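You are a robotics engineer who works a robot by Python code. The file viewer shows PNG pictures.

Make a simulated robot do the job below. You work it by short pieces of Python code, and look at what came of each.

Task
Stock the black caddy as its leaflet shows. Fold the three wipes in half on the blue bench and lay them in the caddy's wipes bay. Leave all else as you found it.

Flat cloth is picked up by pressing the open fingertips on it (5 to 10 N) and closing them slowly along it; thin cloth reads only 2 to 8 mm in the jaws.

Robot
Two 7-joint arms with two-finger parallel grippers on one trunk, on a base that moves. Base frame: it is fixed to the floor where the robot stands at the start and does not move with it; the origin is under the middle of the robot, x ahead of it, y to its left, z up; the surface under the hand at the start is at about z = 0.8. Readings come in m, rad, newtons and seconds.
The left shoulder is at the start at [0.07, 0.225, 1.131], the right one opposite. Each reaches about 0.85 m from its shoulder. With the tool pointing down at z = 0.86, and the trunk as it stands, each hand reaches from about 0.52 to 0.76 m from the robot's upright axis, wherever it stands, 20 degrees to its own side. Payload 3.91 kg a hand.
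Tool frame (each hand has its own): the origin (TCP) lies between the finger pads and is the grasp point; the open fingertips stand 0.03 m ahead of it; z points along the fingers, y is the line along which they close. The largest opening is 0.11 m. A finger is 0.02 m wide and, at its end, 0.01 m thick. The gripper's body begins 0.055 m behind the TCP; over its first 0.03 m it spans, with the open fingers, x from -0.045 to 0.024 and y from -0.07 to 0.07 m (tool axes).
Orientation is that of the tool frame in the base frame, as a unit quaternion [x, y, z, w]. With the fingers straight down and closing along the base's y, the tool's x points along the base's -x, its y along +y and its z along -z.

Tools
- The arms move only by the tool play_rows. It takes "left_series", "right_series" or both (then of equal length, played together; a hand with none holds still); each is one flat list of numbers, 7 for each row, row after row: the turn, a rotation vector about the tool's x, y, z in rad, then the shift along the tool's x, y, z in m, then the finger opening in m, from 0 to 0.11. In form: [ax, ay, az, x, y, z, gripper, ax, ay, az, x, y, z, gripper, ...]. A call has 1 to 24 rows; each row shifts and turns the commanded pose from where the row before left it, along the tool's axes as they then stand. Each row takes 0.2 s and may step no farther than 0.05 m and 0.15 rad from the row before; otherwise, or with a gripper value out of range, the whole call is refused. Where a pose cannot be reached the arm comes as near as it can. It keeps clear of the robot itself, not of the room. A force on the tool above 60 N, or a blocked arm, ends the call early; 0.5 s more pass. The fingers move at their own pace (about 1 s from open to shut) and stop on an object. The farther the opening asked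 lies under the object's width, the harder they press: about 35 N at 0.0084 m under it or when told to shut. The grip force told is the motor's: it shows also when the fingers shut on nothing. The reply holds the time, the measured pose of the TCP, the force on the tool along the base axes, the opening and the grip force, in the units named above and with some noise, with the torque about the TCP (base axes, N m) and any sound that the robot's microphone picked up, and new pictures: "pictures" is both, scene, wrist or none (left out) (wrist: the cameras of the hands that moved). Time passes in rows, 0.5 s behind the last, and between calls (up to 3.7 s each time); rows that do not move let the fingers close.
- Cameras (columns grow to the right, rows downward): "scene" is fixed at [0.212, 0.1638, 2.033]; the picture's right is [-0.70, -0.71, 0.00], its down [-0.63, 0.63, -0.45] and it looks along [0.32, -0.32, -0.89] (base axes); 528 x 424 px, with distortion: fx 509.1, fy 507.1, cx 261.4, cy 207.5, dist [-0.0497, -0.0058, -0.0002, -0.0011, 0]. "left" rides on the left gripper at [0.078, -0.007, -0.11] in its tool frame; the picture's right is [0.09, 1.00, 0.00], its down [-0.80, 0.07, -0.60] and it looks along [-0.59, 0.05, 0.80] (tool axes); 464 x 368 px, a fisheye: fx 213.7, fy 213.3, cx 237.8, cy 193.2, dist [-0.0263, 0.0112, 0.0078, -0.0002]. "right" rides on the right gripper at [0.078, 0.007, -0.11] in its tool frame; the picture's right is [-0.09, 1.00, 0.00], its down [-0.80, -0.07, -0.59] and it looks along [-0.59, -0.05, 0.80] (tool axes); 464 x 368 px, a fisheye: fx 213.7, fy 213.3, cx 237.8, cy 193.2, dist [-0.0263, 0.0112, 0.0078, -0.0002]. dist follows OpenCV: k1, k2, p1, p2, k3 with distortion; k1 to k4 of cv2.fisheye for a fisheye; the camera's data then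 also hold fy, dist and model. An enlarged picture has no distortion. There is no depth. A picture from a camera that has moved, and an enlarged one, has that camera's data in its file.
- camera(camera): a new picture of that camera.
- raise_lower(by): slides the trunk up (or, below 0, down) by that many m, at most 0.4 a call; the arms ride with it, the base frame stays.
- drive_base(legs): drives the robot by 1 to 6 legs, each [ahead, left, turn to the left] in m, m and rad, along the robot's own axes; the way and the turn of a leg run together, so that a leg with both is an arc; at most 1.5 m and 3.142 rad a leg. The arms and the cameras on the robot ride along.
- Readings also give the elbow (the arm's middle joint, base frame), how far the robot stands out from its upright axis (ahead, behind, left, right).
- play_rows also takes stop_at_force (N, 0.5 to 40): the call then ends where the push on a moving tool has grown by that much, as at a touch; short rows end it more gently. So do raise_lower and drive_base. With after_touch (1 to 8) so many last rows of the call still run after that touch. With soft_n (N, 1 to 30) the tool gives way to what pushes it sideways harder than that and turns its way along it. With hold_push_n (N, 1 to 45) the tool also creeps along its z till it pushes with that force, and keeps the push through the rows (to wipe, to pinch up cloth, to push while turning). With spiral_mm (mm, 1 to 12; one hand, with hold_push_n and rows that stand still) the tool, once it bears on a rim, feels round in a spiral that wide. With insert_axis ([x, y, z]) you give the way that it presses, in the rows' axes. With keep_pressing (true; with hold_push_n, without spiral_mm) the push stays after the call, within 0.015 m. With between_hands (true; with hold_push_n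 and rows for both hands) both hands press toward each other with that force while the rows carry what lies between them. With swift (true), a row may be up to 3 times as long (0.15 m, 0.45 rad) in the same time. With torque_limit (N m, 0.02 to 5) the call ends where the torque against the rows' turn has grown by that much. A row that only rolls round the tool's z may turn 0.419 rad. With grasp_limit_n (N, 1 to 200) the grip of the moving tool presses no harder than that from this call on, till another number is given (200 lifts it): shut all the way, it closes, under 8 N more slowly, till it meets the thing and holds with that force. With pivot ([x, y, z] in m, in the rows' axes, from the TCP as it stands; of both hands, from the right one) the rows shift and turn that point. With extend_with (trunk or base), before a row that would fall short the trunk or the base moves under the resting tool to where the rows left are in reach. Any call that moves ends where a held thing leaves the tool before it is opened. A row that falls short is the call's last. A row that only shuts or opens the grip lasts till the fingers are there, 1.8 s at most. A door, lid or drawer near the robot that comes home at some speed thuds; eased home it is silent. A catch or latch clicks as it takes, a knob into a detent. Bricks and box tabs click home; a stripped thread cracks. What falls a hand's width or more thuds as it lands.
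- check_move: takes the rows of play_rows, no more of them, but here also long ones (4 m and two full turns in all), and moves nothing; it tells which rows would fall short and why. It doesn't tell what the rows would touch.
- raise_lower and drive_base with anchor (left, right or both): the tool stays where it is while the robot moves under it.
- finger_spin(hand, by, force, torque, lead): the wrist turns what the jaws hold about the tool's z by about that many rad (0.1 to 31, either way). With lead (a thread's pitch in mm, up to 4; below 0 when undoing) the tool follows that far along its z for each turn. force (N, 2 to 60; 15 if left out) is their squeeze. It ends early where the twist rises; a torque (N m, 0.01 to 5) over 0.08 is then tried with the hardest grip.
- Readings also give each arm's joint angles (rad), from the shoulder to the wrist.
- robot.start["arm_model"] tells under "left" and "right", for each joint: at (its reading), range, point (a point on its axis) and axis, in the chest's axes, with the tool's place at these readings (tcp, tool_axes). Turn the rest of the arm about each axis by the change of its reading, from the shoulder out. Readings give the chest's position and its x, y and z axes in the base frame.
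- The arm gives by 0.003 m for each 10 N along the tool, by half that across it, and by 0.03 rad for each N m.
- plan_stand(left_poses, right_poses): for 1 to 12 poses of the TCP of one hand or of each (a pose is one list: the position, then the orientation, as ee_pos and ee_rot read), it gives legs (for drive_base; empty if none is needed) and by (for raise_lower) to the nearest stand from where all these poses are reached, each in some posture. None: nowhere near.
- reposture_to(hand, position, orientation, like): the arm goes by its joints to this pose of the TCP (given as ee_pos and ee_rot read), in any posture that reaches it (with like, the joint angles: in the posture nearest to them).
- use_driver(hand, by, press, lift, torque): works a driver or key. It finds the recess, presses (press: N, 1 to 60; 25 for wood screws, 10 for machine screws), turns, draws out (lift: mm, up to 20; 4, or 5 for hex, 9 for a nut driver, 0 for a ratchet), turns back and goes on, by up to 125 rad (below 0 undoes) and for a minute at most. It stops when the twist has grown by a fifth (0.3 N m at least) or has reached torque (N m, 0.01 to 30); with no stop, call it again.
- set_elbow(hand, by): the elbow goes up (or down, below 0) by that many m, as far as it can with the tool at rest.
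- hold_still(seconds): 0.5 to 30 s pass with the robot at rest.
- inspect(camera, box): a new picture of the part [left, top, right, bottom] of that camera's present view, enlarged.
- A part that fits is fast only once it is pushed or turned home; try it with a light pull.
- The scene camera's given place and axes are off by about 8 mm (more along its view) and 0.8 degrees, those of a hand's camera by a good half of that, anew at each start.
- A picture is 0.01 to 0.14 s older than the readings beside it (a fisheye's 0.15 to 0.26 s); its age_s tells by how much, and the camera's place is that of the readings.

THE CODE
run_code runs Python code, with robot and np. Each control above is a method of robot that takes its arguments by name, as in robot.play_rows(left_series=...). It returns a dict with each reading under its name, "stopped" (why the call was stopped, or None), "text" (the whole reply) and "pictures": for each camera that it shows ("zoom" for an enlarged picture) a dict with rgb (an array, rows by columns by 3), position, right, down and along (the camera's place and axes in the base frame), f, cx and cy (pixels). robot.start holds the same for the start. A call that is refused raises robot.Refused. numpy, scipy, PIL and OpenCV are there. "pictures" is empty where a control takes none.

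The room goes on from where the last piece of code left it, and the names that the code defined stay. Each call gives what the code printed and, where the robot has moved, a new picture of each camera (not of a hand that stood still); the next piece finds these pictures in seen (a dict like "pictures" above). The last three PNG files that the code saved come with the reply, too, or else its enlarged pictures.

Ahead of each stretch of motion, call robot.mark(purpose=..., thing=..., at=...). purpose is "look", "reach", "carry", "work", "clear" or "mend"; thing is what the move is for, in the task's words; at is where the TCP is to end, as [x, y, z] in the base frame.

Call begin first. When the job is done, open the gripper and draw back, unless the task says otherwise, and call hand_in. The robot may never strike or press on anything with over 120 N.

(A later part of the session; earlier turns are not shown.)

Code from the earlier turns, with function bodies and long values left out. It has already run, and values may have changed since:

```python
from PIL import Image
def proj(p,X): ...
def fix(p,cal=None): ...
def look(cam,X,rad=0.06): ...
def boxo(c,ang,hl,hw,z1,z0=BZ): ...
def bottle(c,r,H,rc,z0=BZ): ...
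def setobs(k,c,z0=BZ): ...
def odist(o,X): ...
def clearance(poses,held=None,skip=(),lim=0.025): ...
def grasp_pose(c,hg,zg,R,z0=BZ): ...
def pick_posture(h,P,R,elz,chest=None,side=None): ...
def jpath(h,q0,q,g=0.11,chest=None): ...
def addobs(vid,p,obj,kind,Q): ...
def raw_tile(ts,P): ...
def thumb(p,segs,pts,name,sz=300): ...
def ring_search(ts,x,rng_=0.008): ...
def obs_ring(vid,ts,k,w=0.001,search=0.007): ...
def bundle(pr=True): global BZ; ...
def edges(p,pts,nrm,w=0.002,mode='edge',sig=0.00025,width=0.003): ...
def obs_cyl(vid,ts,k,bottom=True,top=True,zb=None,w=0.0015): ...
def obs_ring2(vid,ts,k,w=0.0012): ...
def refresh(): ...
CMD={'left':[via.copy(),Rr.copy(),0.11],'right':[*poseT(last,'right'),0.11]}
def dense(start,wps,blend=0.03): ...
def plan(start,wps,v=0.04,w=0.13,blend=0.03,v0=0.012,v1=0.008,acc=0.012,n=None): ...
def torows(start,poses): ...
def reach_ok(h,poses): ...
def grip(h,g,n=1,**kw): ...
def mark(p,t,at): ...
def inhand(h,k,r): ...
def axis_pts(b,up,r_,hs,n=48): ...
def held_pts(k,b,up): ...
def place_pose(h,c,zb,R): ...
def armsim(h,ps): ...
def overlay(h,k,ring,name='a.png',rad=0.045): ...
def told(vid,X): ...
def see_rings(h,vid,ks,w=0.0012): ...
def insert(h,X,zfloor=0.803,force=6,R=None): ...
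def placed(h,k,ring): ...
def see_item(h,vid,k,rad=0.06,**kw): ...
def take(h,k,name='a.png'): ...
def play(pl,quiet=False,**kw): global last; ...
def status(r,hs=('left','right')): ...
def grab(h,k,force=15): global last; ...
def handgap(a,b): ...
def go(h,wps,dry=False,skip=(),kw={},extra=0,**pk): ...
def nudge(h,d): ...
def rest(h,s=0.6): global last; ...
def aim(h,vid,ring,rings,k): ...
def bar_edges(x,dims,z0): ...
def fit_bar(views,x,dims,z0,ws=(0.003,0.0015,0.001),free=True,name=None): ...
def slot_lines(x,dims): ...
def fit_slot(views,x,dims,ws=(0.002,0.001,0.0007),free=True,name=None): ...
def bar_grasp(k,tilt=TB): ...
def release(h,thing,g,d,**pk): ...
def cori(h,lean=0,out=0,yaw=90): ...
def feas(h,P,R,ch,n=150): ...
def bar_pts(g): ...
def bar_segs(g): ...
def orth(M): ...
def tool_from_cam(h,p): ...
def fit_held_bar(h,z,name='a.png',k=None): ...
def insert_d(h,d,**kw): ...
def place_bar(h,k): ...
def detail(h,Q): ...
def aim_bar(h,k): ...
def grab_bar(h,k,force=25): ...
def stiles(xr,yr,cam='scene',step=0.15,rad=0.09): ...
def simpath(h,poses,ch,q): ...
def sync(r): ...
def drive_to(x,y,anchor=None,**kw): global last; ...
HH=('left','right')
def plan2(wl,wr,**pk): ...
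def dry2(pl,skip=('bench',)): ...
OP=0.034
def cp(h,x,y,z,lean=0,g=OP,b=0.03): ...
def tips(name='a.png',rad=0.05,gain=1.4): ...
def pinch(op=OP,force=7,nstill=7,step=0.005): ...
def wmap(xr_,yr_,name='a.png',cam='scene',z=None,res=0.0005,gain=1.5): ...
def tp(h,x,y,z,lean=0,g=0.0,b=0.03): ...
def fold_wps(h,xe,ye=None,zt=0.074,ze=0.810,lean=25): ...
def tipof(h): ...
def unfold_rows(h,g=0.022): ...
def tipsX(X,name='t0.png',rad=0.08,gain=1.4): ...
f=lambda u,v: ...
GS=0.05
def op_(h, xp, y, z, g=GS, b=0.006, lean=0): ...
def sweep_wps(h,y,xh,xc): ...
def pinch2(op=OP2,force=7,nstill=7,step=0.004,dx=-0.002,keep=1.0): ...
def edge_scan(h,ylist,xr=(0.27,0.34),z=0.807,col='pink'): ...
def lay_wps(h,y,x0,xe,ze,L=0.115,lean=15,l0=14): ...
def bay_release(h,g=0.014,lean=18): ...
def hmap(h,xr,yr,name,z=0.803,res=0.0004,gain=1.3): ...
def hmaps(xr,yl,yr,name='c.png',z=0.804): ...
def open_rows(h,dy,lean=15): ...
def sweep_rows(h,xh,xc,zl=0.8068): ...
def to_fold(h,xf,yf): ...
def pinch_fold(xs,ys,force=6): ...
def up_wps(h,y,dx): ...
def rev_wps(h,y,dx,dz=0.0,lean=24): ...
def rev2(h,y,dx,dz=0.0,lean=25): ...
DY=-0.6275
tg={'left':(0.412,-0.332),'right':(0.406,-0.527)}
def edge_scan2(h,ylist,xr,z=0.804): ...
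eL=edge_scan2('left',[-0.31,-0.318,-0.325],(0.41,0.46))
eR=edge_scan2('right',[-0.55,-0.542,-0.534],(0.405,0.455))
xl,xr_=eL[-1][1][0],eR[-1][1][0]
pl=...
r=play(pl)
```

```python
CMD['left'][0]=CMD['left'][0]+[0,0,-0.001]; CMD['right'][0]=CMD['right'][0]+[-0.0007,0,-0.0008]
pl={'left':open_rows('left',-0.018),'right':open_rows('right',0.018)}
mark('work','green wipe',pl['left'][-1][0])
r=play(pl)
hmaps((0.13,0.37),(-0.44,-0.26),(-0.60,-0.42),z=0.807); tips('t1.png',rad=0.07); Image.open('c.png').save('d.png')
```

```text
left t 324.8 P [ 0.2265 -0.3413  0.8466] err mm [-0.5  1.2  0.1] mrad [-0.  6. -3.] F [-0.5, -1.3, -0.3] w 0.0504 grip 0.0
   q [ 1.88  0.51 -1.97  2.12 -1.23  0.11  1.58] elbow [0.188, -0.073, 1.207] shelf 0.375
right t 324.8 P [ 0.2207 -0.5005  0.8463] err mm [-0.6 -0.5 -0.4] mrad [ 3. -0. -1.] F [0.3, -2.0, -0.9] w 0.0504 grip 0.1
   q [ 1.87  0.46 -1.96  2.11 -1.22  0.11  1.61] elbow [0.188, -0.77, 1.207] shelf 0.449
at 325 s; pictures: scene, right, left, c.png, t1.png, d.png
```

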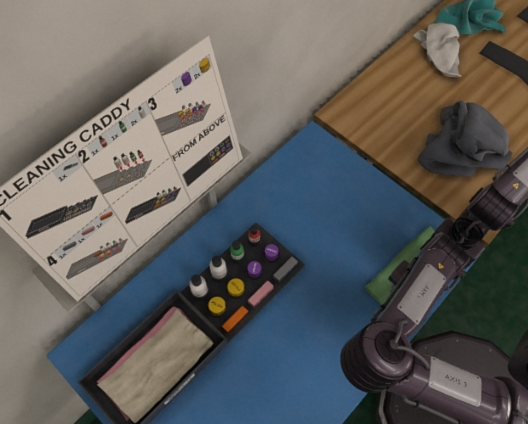

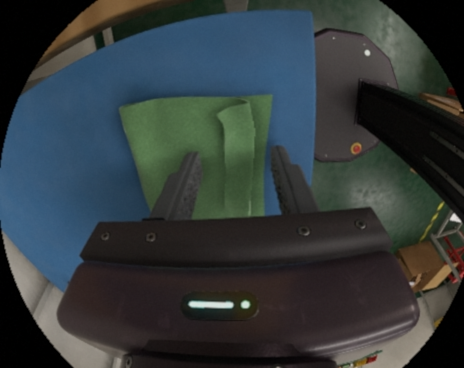

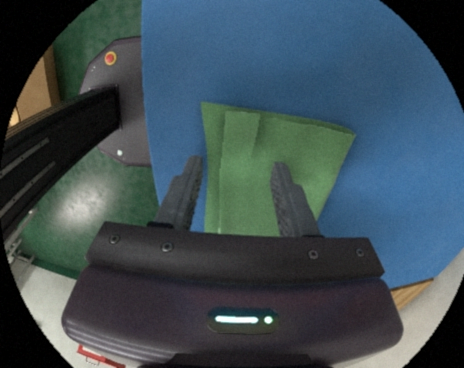

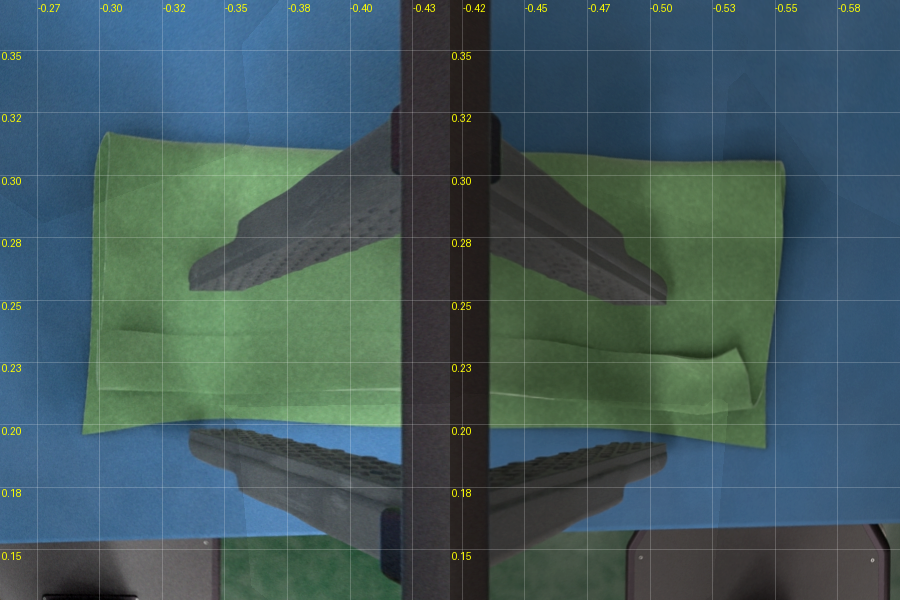

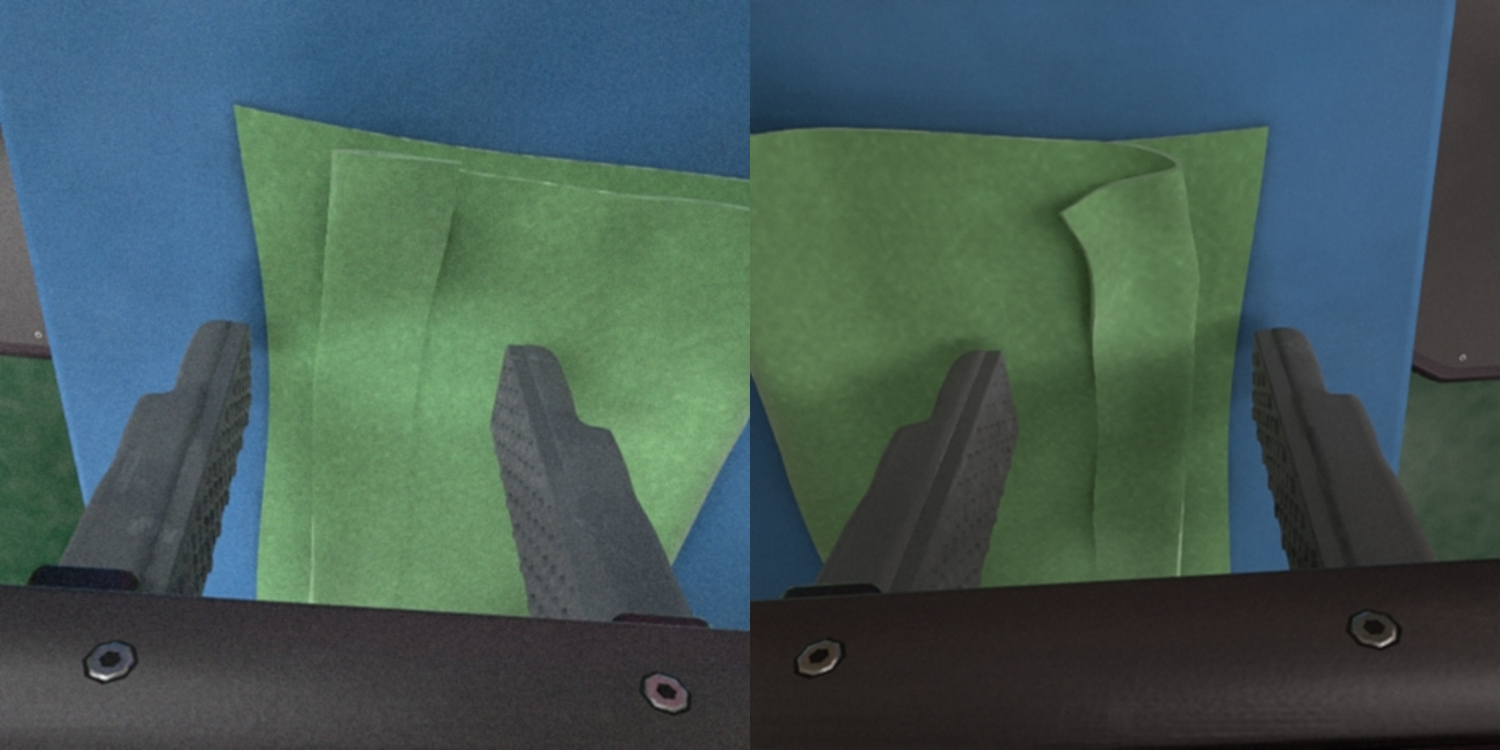

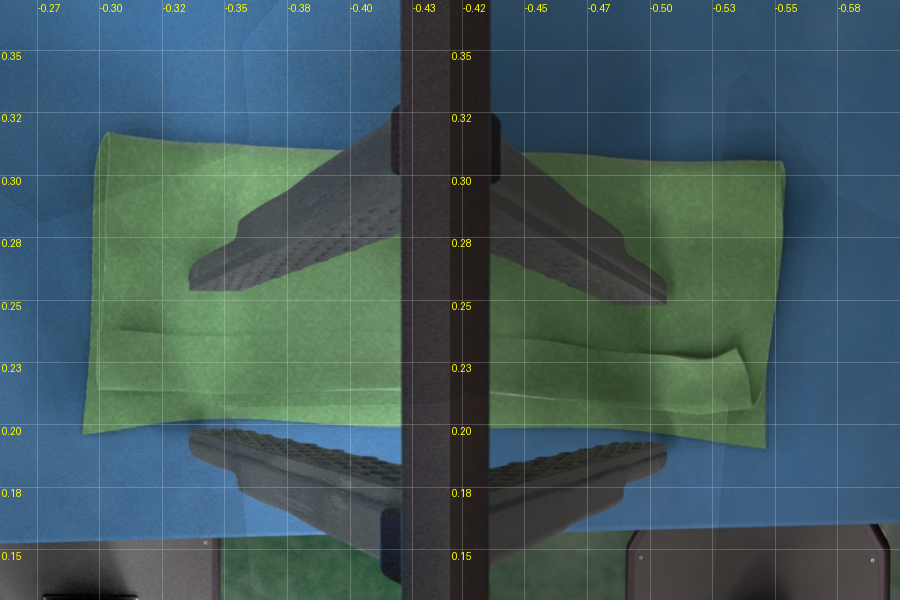

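```python
pl={'left':sweep_rows('left',0.236,0.213,zl=0.8062),'right':sweep_rows('right',0.228,0.206,zl=0.8066)}
dry2(pl)
mark('work','green wipe',pl['left'][-1][0])
r=play(pl)
hmaps((0.13,0.37),(-0.44,-0.26),(-0.60,-0.42),z=0.808); tipsX({'left':(0.24,-0.33,0.803),'right':(0.235,-0.515,0.803)},'t1.png',rad=0.09); Image.open('c.png').save('d.png')
```

```text
12 rows; every row is in reach gap 0.064
   left {}
   sim: shelf 0.374 err 0.0 end q [ 1.86  0.5  -1.95  2.3  -1.23  0.03  1.77] elbow z min 1.2
   right {}
   sim: shelf 0.447 err 0.0 end q [ 1.85  0.45 -1.94  2.3  -1.22  0.03  1.79] elbow z min 1.2
left t 327.8 P [ 0.163  -0.3415  0.8395] err mm [ 0.   1.  -0.5] mrad [-0.  3. -3.] F [-0.1, -0.9, -0.1] w 0.0504 grip 0.0
   q [ 1.86  0.51 -1.96  2.32 -1.22  0.03  1.77] elbow [0.19, -0.074, 1.203] shelf 0.388
right t 327.8 P [ 0.1554 -0.5008  0.8388] err mm [-0.6 -0.8 -1.2] mrad [ 3. -0. -1.] F [2.4, -0.8, -1.3] w 0.0504 grip 0.0
   q [ 1.85  0.45 -1.94  2.31 -1.22  0.02  1.81] elbow [0.19, -0.767, 1.202] shelf 0.499
at 328 s; pictures: scene, right, left, c.png, t1.png, d.png
```

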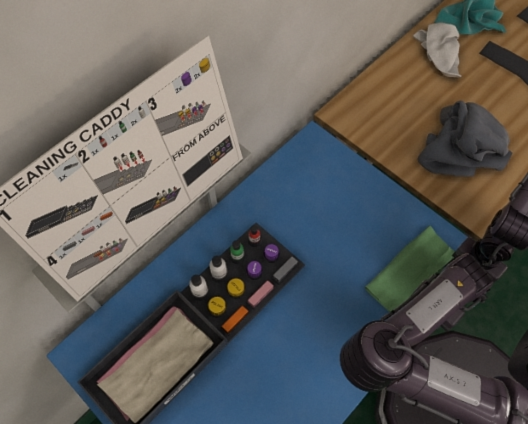

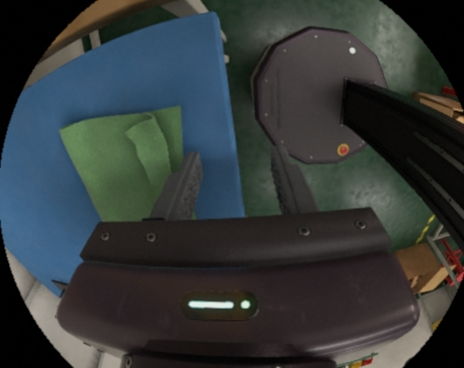

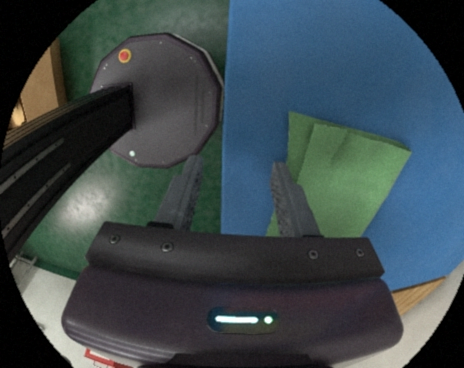

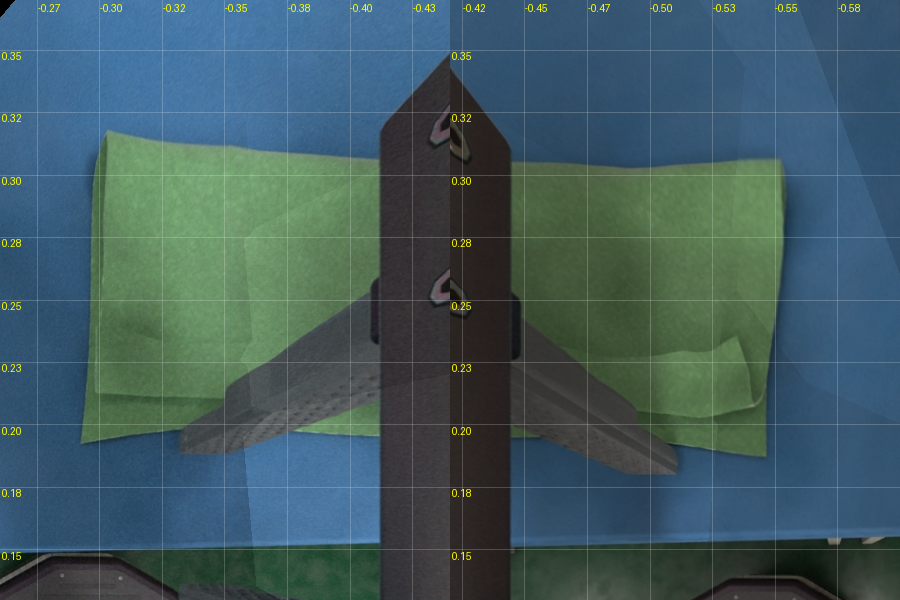

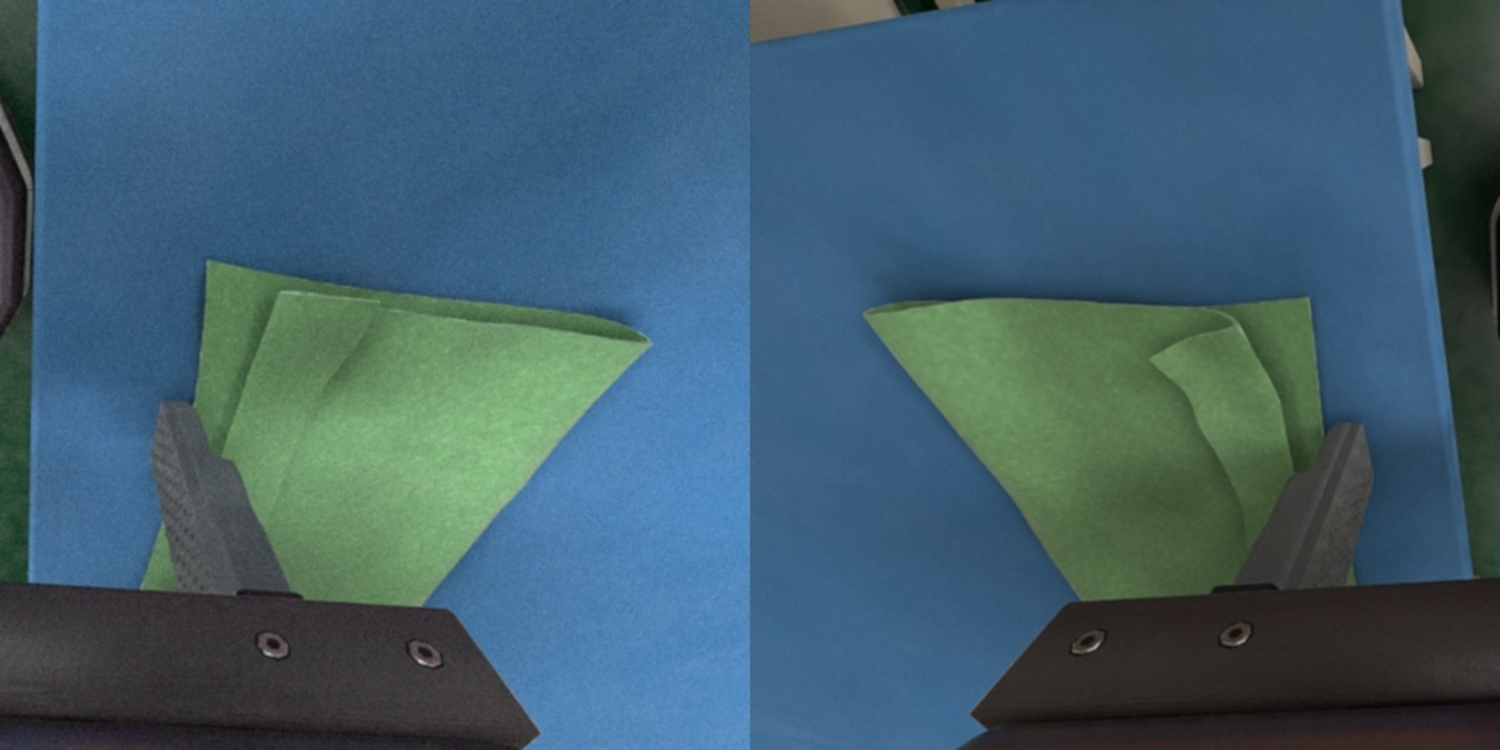

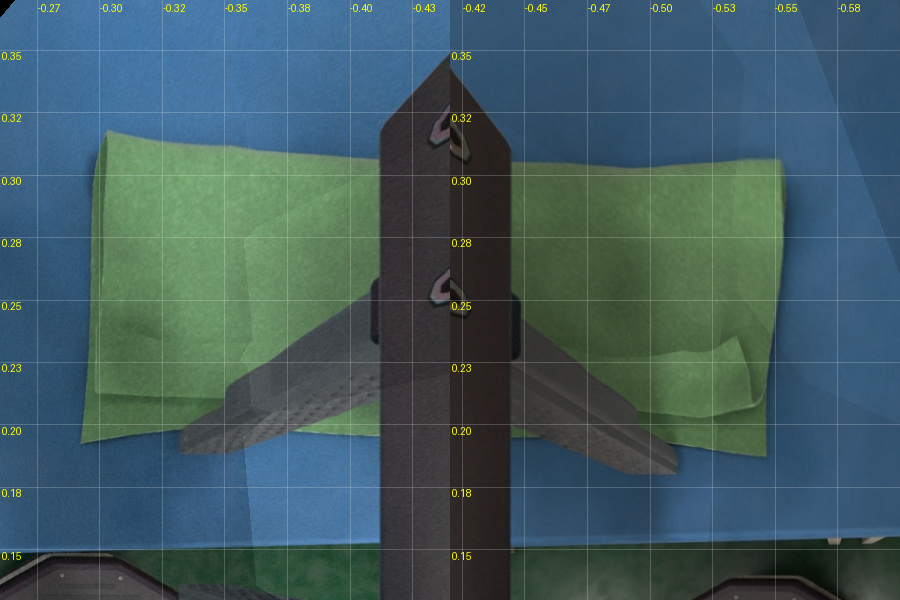

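```python
pl={}
for h,xh,xc,y,dy in (('left',0.236,0.213,-0.319,-0.03),('right',0.228,0.206,-0.525,0.03)):
    x,y0,z=tipof(h); zl=0.8046 if h=='left' else 0.8052
    a=plan(CMD[h],[op_(h,x+GS/2+0.002,y0,0.83,b=0.015),op_(h,xh+0.012,y,0.832,b=0.015),op_(h,xh+0.012,y,zl+0.002,b=0)],v=0.025,acc=0.006,v1=0.008,n=7)
    b=plan(a[-1],[op_(h,xh+0.010,y,zl,b=0.002),op_(h,xh-0.005,y,zl,b=0.004),op_(h,xc+0.009,y+dy*0.15,zl+0.0045),op_(h,xc-0.002,y+dy*0.6,0.812),op_(h,xc-0.018,y+dy,0.8105),op_(h,xc-0.026,y+dy,0.8095,b=0.003)],v=0.006,v0=0.004,v1=0.01,n=14)
    pl[h]=a+b
dry2(pl)
mark('mend','green wipe',pl['left'][-1][0])
r=play({h:pl[h][:13] for h in HH})
print([ (p[0]+0.03*p[1][:,2]+[p[2]/2,0,0]).round(4) for p in pl['left'][7:]])
tipsX({'left':(0.225,-0.32,0.806),'right':(0.22,-0.525,0.806)},'t1.png',rad=0.05)
```

```text
21 rows; every row is in reach gap 0.052
   left {}
   sim: shelf 0.368 err 0.0 end q [ 1.85  0.47 -1.95  2.29 -1.22  0.03  1.79] elbow z min 1.2
   right {}
   sim: shelf 0.464 err 0.0 end q [ 1.85  0.43 -1.94  2.29 -1.22  0.03  1.8 ] elbow z min 1.2
left t 330.9 P [ 0.195  -0.325   0.8394] err mm [-0.1  1.1 -0.2] mrad [-0.  3. -3.] F [-0.1, -0.7, -0.8] w 0.0504 grip 0.0
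   q [ 1.87  0.58 -1.98  2.24 -1.23  0.05  1.63] elbow [0.18, -0.056, 1.201] shelf 0.397
right t 330.9 P [ 0.1875 -0.5185  0.8394] err mm [-0.2 -0.9 -0.7] mrad [ 3. -0. -1.] F [0.1, -2.2, -1.1] w 0.0504 grip 0.0
   q [ 1.87  0.52 -1.97  2.24 -1.22  0.05  1.67] elbow [0.18, -0.788, 1.202] shelf 0.483
[array([ 0.2436, -0.319 ,  0.8046]), array([ 0.2383, -0.319 ,  0.8046]), array([ 0.233 , -0.3191,  0.8047]), array([ 0.2281, -0.3204,  0.806 ]), array([ 0.2239, -0.3228,  0.8081]), array([ 0.2201, -0.3261,  0.8096]), array([ 0.2167, -0.33  ,  0.8105]), array([ 0.2134, -0.334 ,  0.8113]), array([ 0.2097, -0.3377,  0.8117]), array([ 0.2056, -0.3411,  0.8115]), array([ 0.2014, -0.3442,  0.8111]), array([ 0.1971, -0.3472,  0.8107]), array([ 0.1922, -0.3489,  0.8101]), array([ 0.187 , -0.349 ,  0.8095])]
at 331 s; pictures: scene, right, left, t1.png
```

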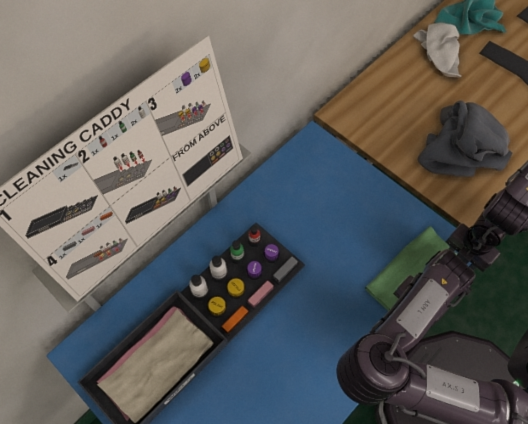

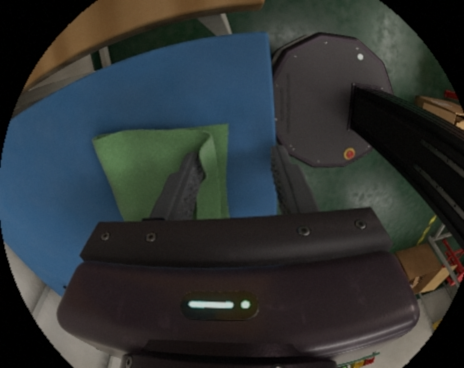

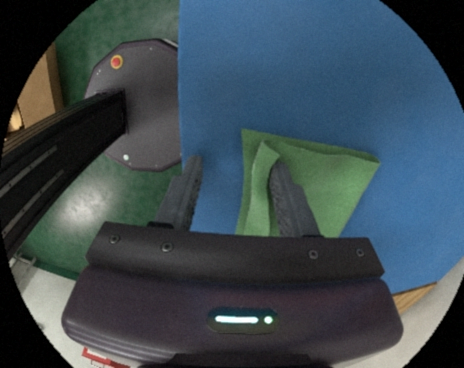

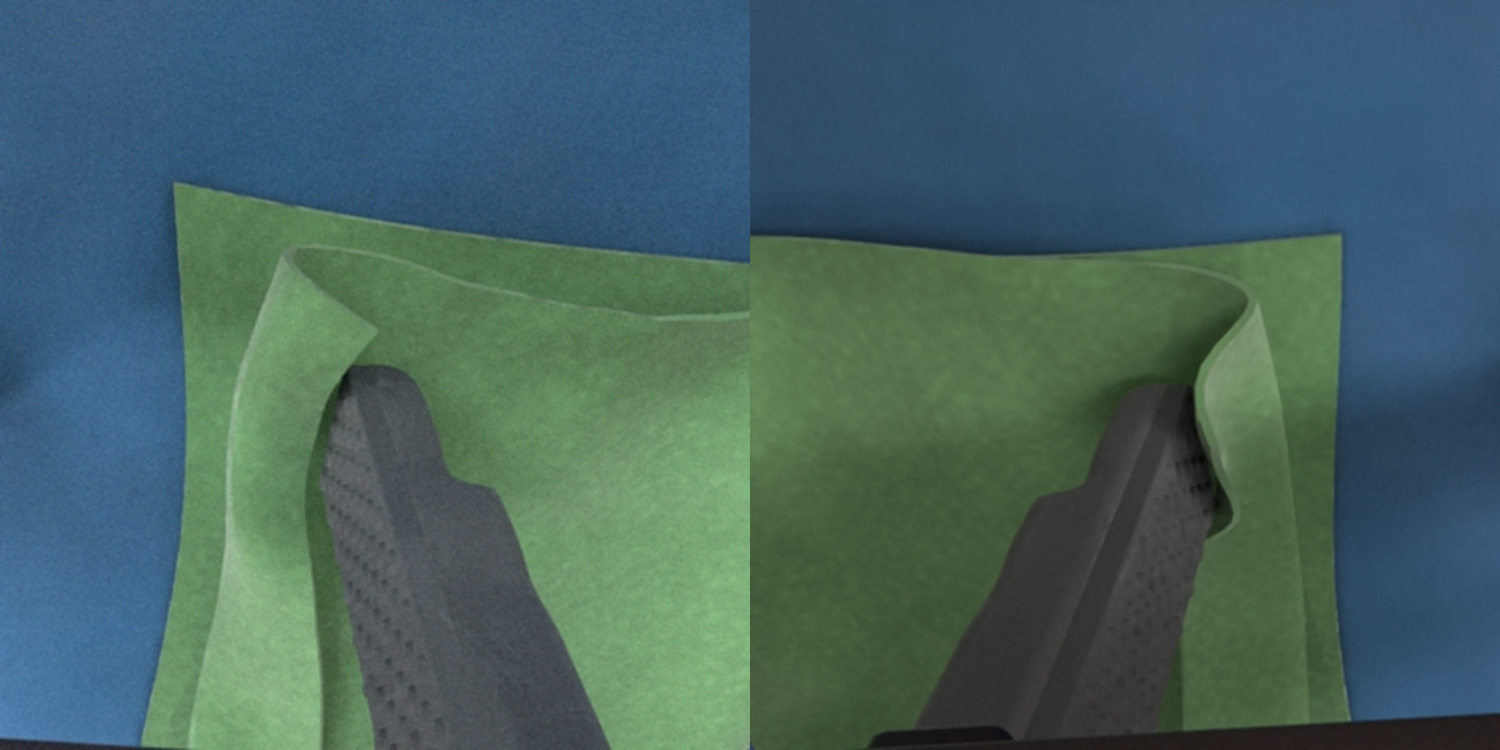

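```python
yl=tipof('left')[1]; yr=tipof('right')[1]
pl=plan2([op_('left',0.212,yl-0.006,0.8135),op_('left',0.203,yl-0.016,0.815),op_('left',0.187,yl-0.026,0.812),op_('left',0.178,yl-0.026,0.8095,b=0)],
         [op_('right',0.206,yr+0.006,0.812),op_('right',0.199,yr+0.016,0.813),op_('right',0.185,yr+0.026,0.811),op_('right',0.176,yr+0.026,0.8095,b=0)],v=0.006,v0=0.005,v1=0.01,n=9)
dry2(pl)
r=play(pl)
hmaps((0.13,0.37),(-0.44,-0.26),(-0.60,-0.42),z=0.806); tipsX({'left':(0.23,-0.33,0.803),'right':(0.225,-0.515,0.803)},'t1.png',rad=0.09); Image.open('c.png').save('d.png')
```

```text
9 rows; every row is in reach gap 0.046
   left {}
   sim: shelf 0.381 err 0.0 end q [ 1.85  0.46 -1.93  2.31 -1.23  0.02  1.82] elbow z min 1.2
   right {}
   sim: shelf 0.482 err 0.0 end q [ 1.84  0.42 -1.93  2.3  -1.23  0.03  1.82] elbow z min 1.2
left t 333.0 P [ 0.153  -0.3509  0.8394] err mm [ 0.   1.2 -0.1] mrad [ 1.  4. -1.] F [0.3, -0.8, -0.5] w 0.0504 grip 0.1
   q [ 1.86  0.47 -1.94  2.33 -1.23  0.02  1.83] elbow [0.195, -0.086, 1.202] shelf 0.383
right t 333.0 P [ 0.151  -0.4919  0.8387] err mm [ 0.  -0.3 -0.8] mrad [ 3. -0. -1.] F [1.8, 0.8, 0.9] w 0.0504 grip 0.1
   q [ 1.85  0.41 -1.93  2.3  -1.22  0.03  1.84] elbow [0.194, -0.757, 1.203] shelf 0.499
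at 333 s; pictures: scene, right, left, c.png, t1.png, d.png
```

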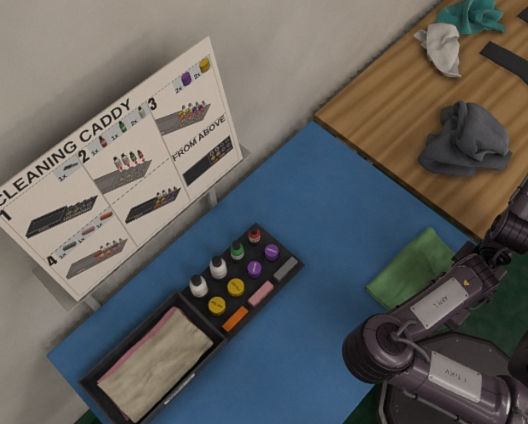

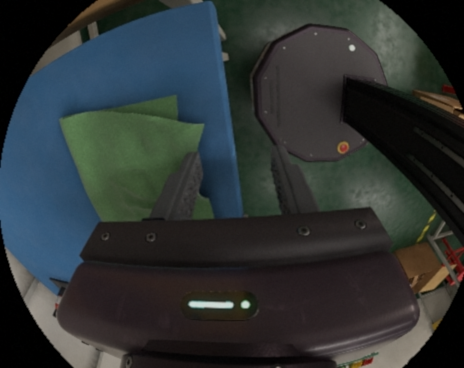

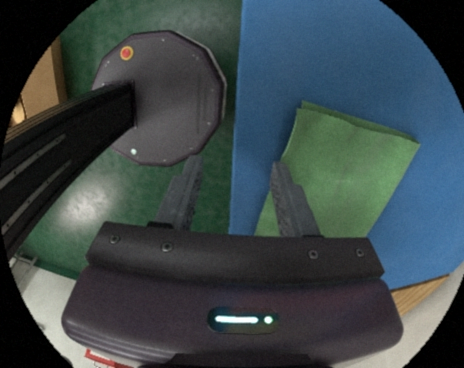

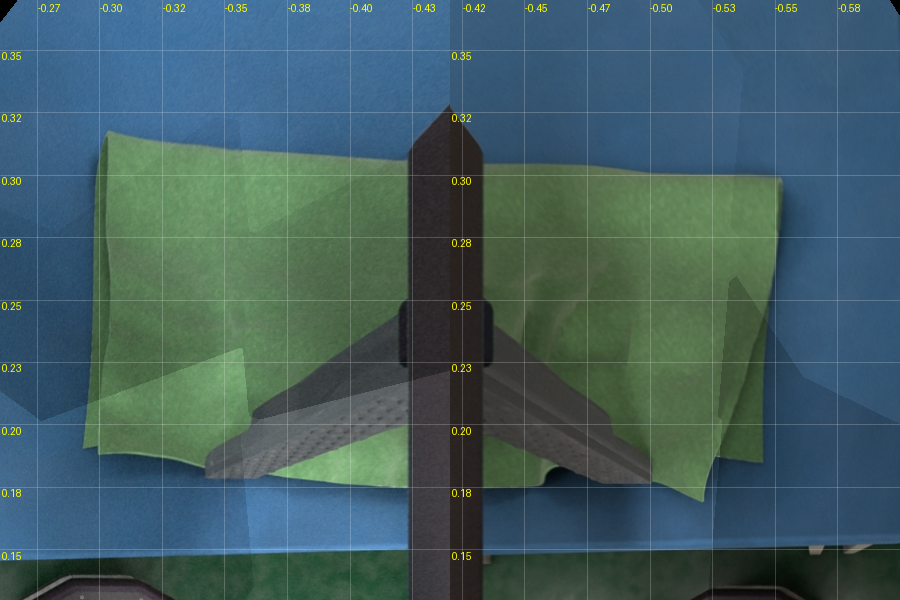

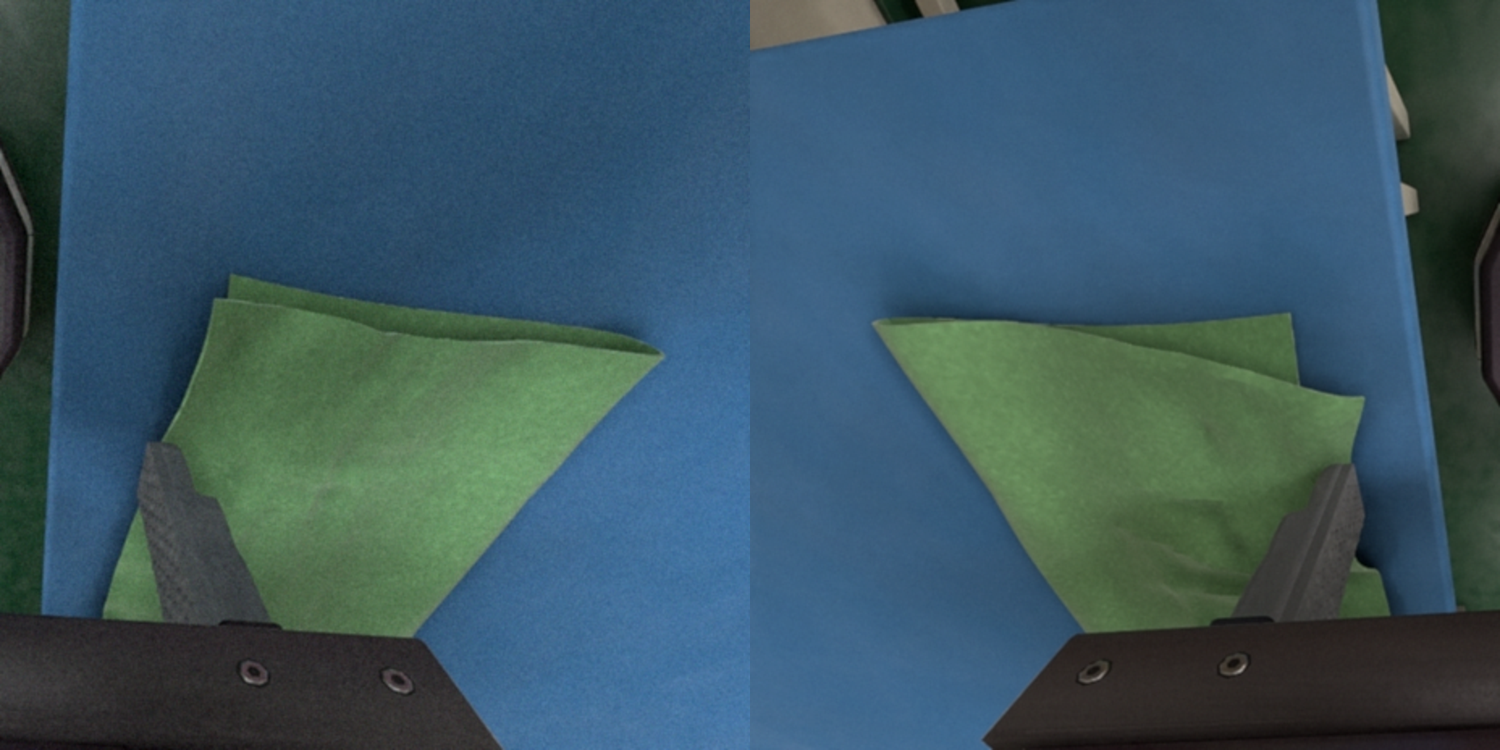

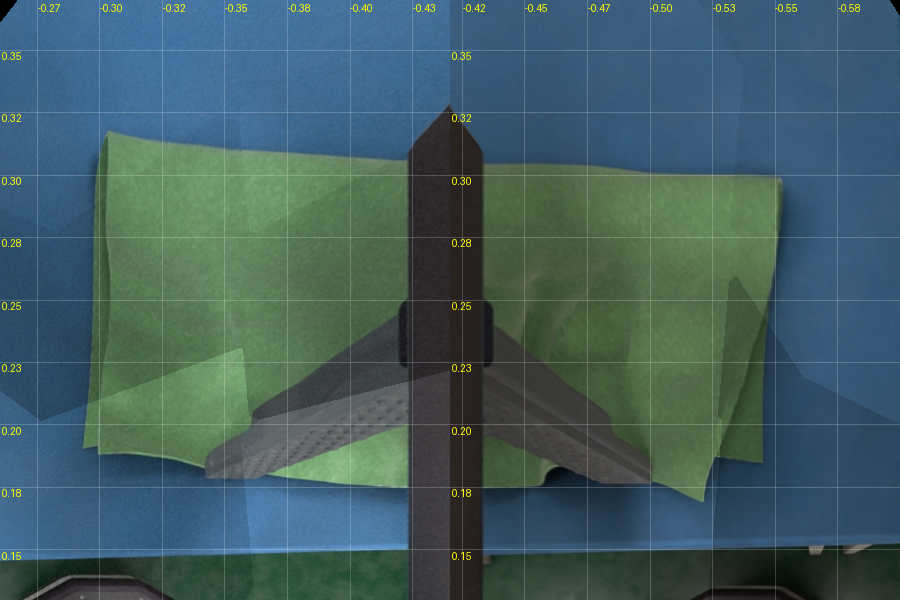

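```python
GG={'left':0.033,'right':0.040}
def to_fold2(h,xf,yf):
    T=tipof(h); xt=xf-0.0105; g=GG[h]
    return plan(CMD[h],[tp(h,T[0]-0.002,T[1],0.84,0,GS,0.02),tp(h,xt-0.004,yf,0.84,-1.5,g,0.02),tp(h,xt,yf,0.818,-1.5,g,0)],v=0.035,n=9)
pl={'left':to_fold2('left',0.311,-0.327),'right':to_fold2('right',0.299,-0.528)}
dry2(pl)
mark('reach','green wipe',pl['left'][-1][0])
r=play(pl)
tipsX({'left':(0.25,-0.33,0.803),'right':(0.245,-0.52,0.803)},'t0.png',rad=0.09); tipsX({'left':(0.30,-0.32,0.803),'right':(0.29,-0.535,0.803)},'t1.png',rad=0.04)
print(edge_scan2('left',[-0.31,-0.318,-0.327,-0.336],(0.29,0.34),z=0.806),edge_scan2('right',[-0.545,-0.537,-0.528,-0.519],(0.28,0.33),z=0.806))
```

```text
9 rows; every row is in reach gap 0.046
   left {}
   sim: shelf 0.298 err 0.0 end q [ 1.88  0.48 -2.02  1.83 -1.22  0.21  1.33] elbow z min 1.21
   right {}
   sim: shelf 0.41 err 0.0 end q [ 1.88  0.48 -2.02  1.87 -1.21  0.21  1.34] elbow z min 1.21
left t 335.2 P [ 0.3009 -0.326   0.8475] err mm [-0.4  1.  -0.5] mrad [-3. -4. -3.] F [0.4, -0.2, 0.1] w 0.0334 grip 0.0
   q [ 1.91  0.48 -2.05  1.86 -1.19  0.22  1.35] elbow [0.189, -0.08, 1.213] shelf 0.302
right t 335.2 P [ 0.2891 -0.5279  0.8473] err mm [-0.2  0.1 -0.7] mrad [ 4. -2. -0.] F [-0.7, -0.9, 1.1] w 0.0414 grip 0.1
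   q [ 1.92  0.48 -2.05  1.89 -1.18  0.22  1.37] elbow [0.182, -0.776, 1.215] shelf 0.412
[(-0.31, [0.3126]), (-0.318, [0.312]), (-0.327, [0.312]), (-0.336, [0.312])] [(-0.545, [0.3028]), (-0.537, [0.303]), (-0.528, [0.3036]), (-0.519, [0.3046])]
at 335 s; pictures: scene, right, left, t0.png, t1.png
```

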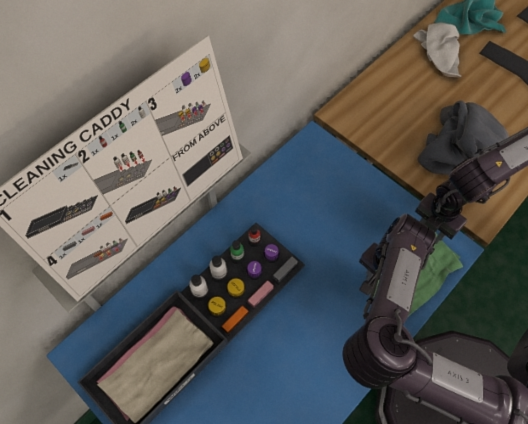

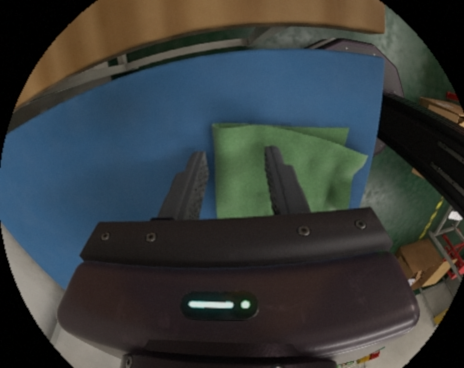

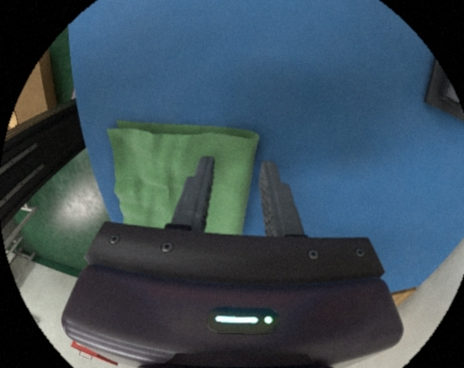

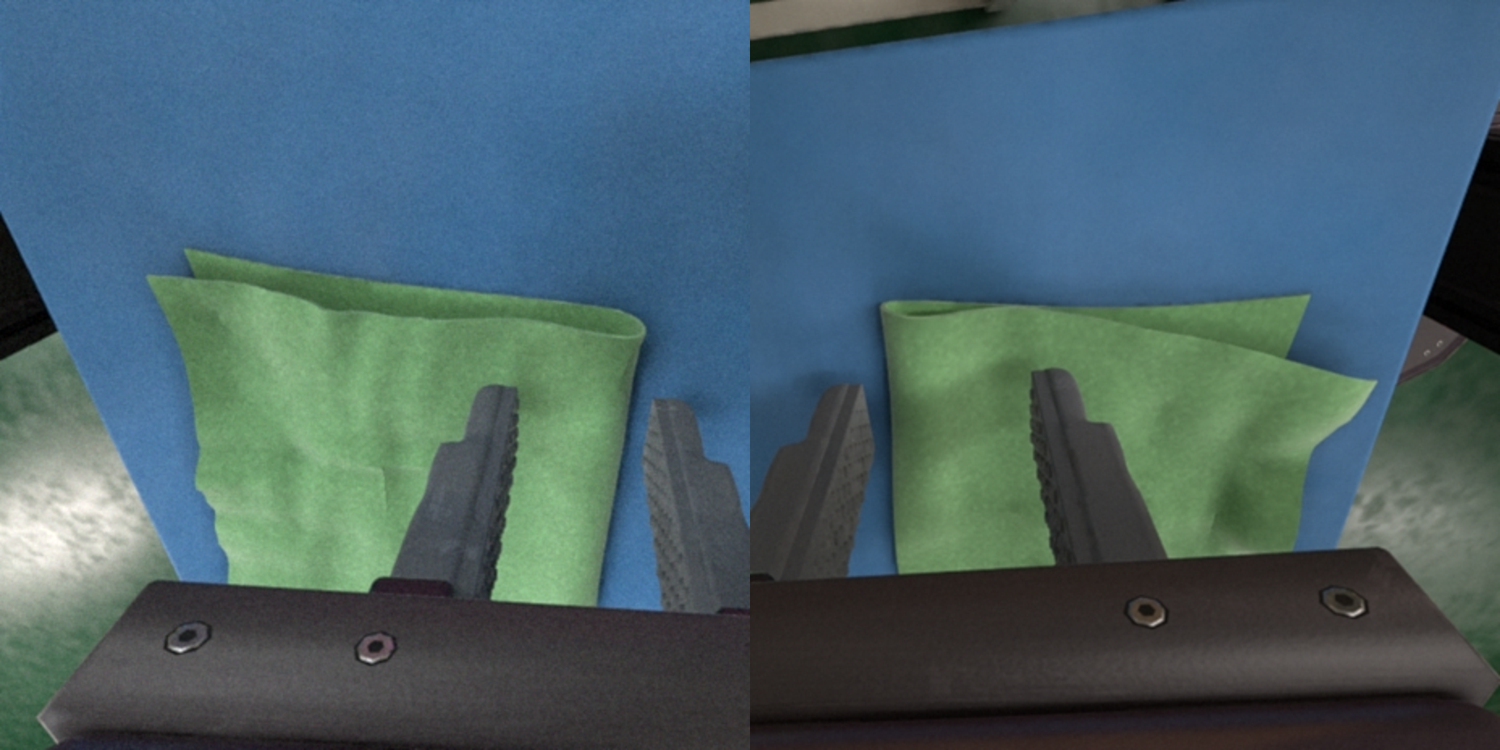

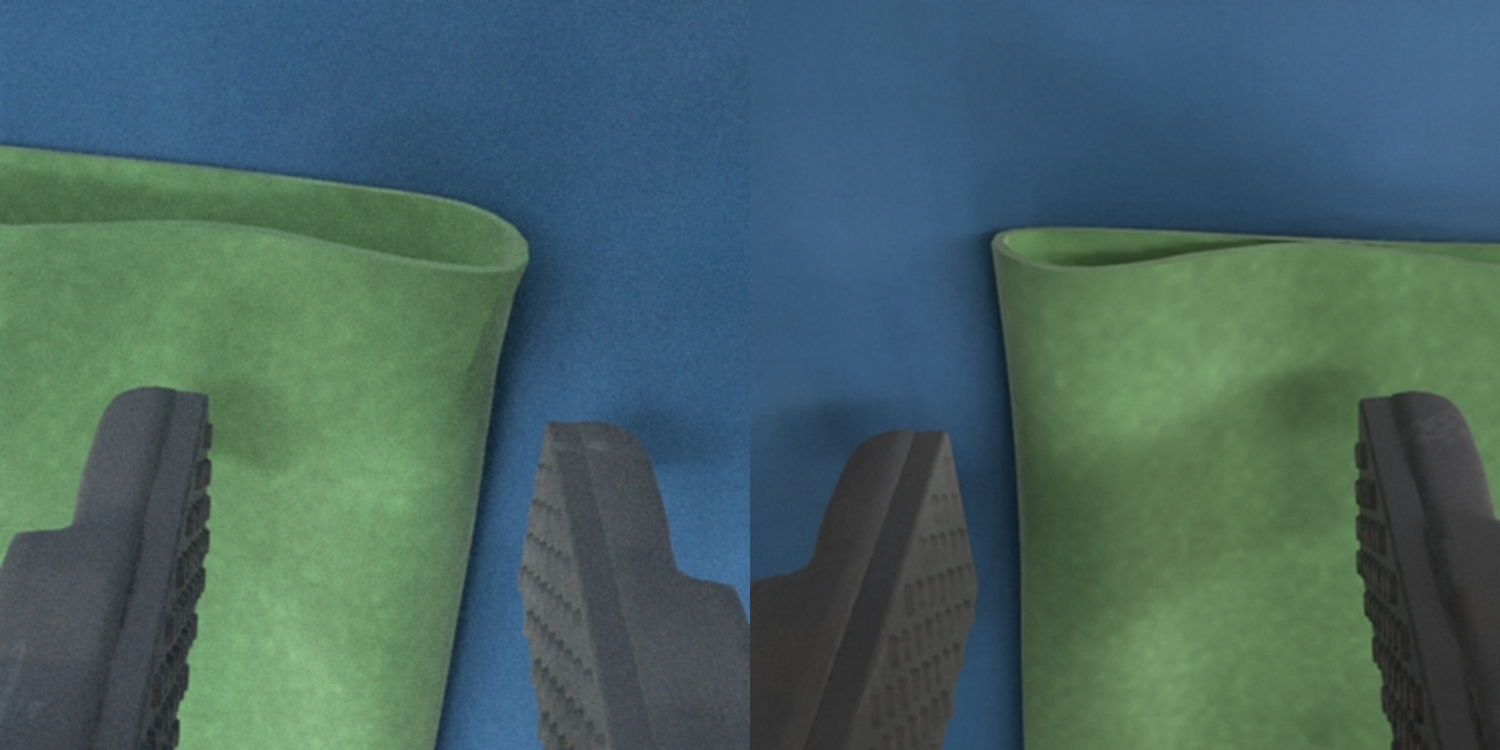

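```python
xs={'left':0.302,'right':0.2945}; ys={'left':-0.327,'right':-0.528}
mark('reach','green wipe',[0.302,-0.327,0.833])
pl={h:plan(CMD[h],[tp(h,xs[h],ys[h],0.8135,-1.5,GG[h],0.003),tp(h,xs[h],ys[h],0.807,-1.5,GG[h],0)],n=3) for h in HH}
play(pl,quiet=True)
gs={'left':[0.033]*7+[0.028,0.023,0.018,0.013,0.009,0.005,0.0,0.0,0.0],'right':[0.040]*6+[0.034,0.028,0.023,0.018,0.013,0.009,0.005,0.0,0.0,0.0]}
r=play({h:[(CMD[h][0],CMD[h][1],float(g)) for g in gs[h]] for h in HH},hold_push_n=6,grasp_limit_n=40)
tipsX({'left':(0.25,-0.33,0.803),'right':(0.245,-0.52,0.803)},'t0.png',rad=0.09); tips('t1.png',rad=0.04)
```

```text
left t 346.3 P [ 0.3052 -0.3272  0.8343] err mm [0. 0. 0.] mrad [-6. -6.  0.] F [3.7, -2.4, 6.1] w 0.0028 grip 34.4
   q [ 1.88  0.48 -2.05  1.83 -1.18  0.19  1.34] elbow [0.192, -0.082, 1.205] shelf 0.297
right t 346.3 P [ 0.2961 -0.5274  0.8332] err mm [0. 0. 0.] mrad [-0. -6. -3.] F [2.7, 2.8, 6.0] w 0.0072 grip 8.0
   q [ 1.88  0.46 -2.06  1.85 -1.17  0.19  1.35] elbow [0.187, -0.771, 1.206] shelf 0.407
at 346 s; pictures: scene, right, left, t0.png, t1.png
```

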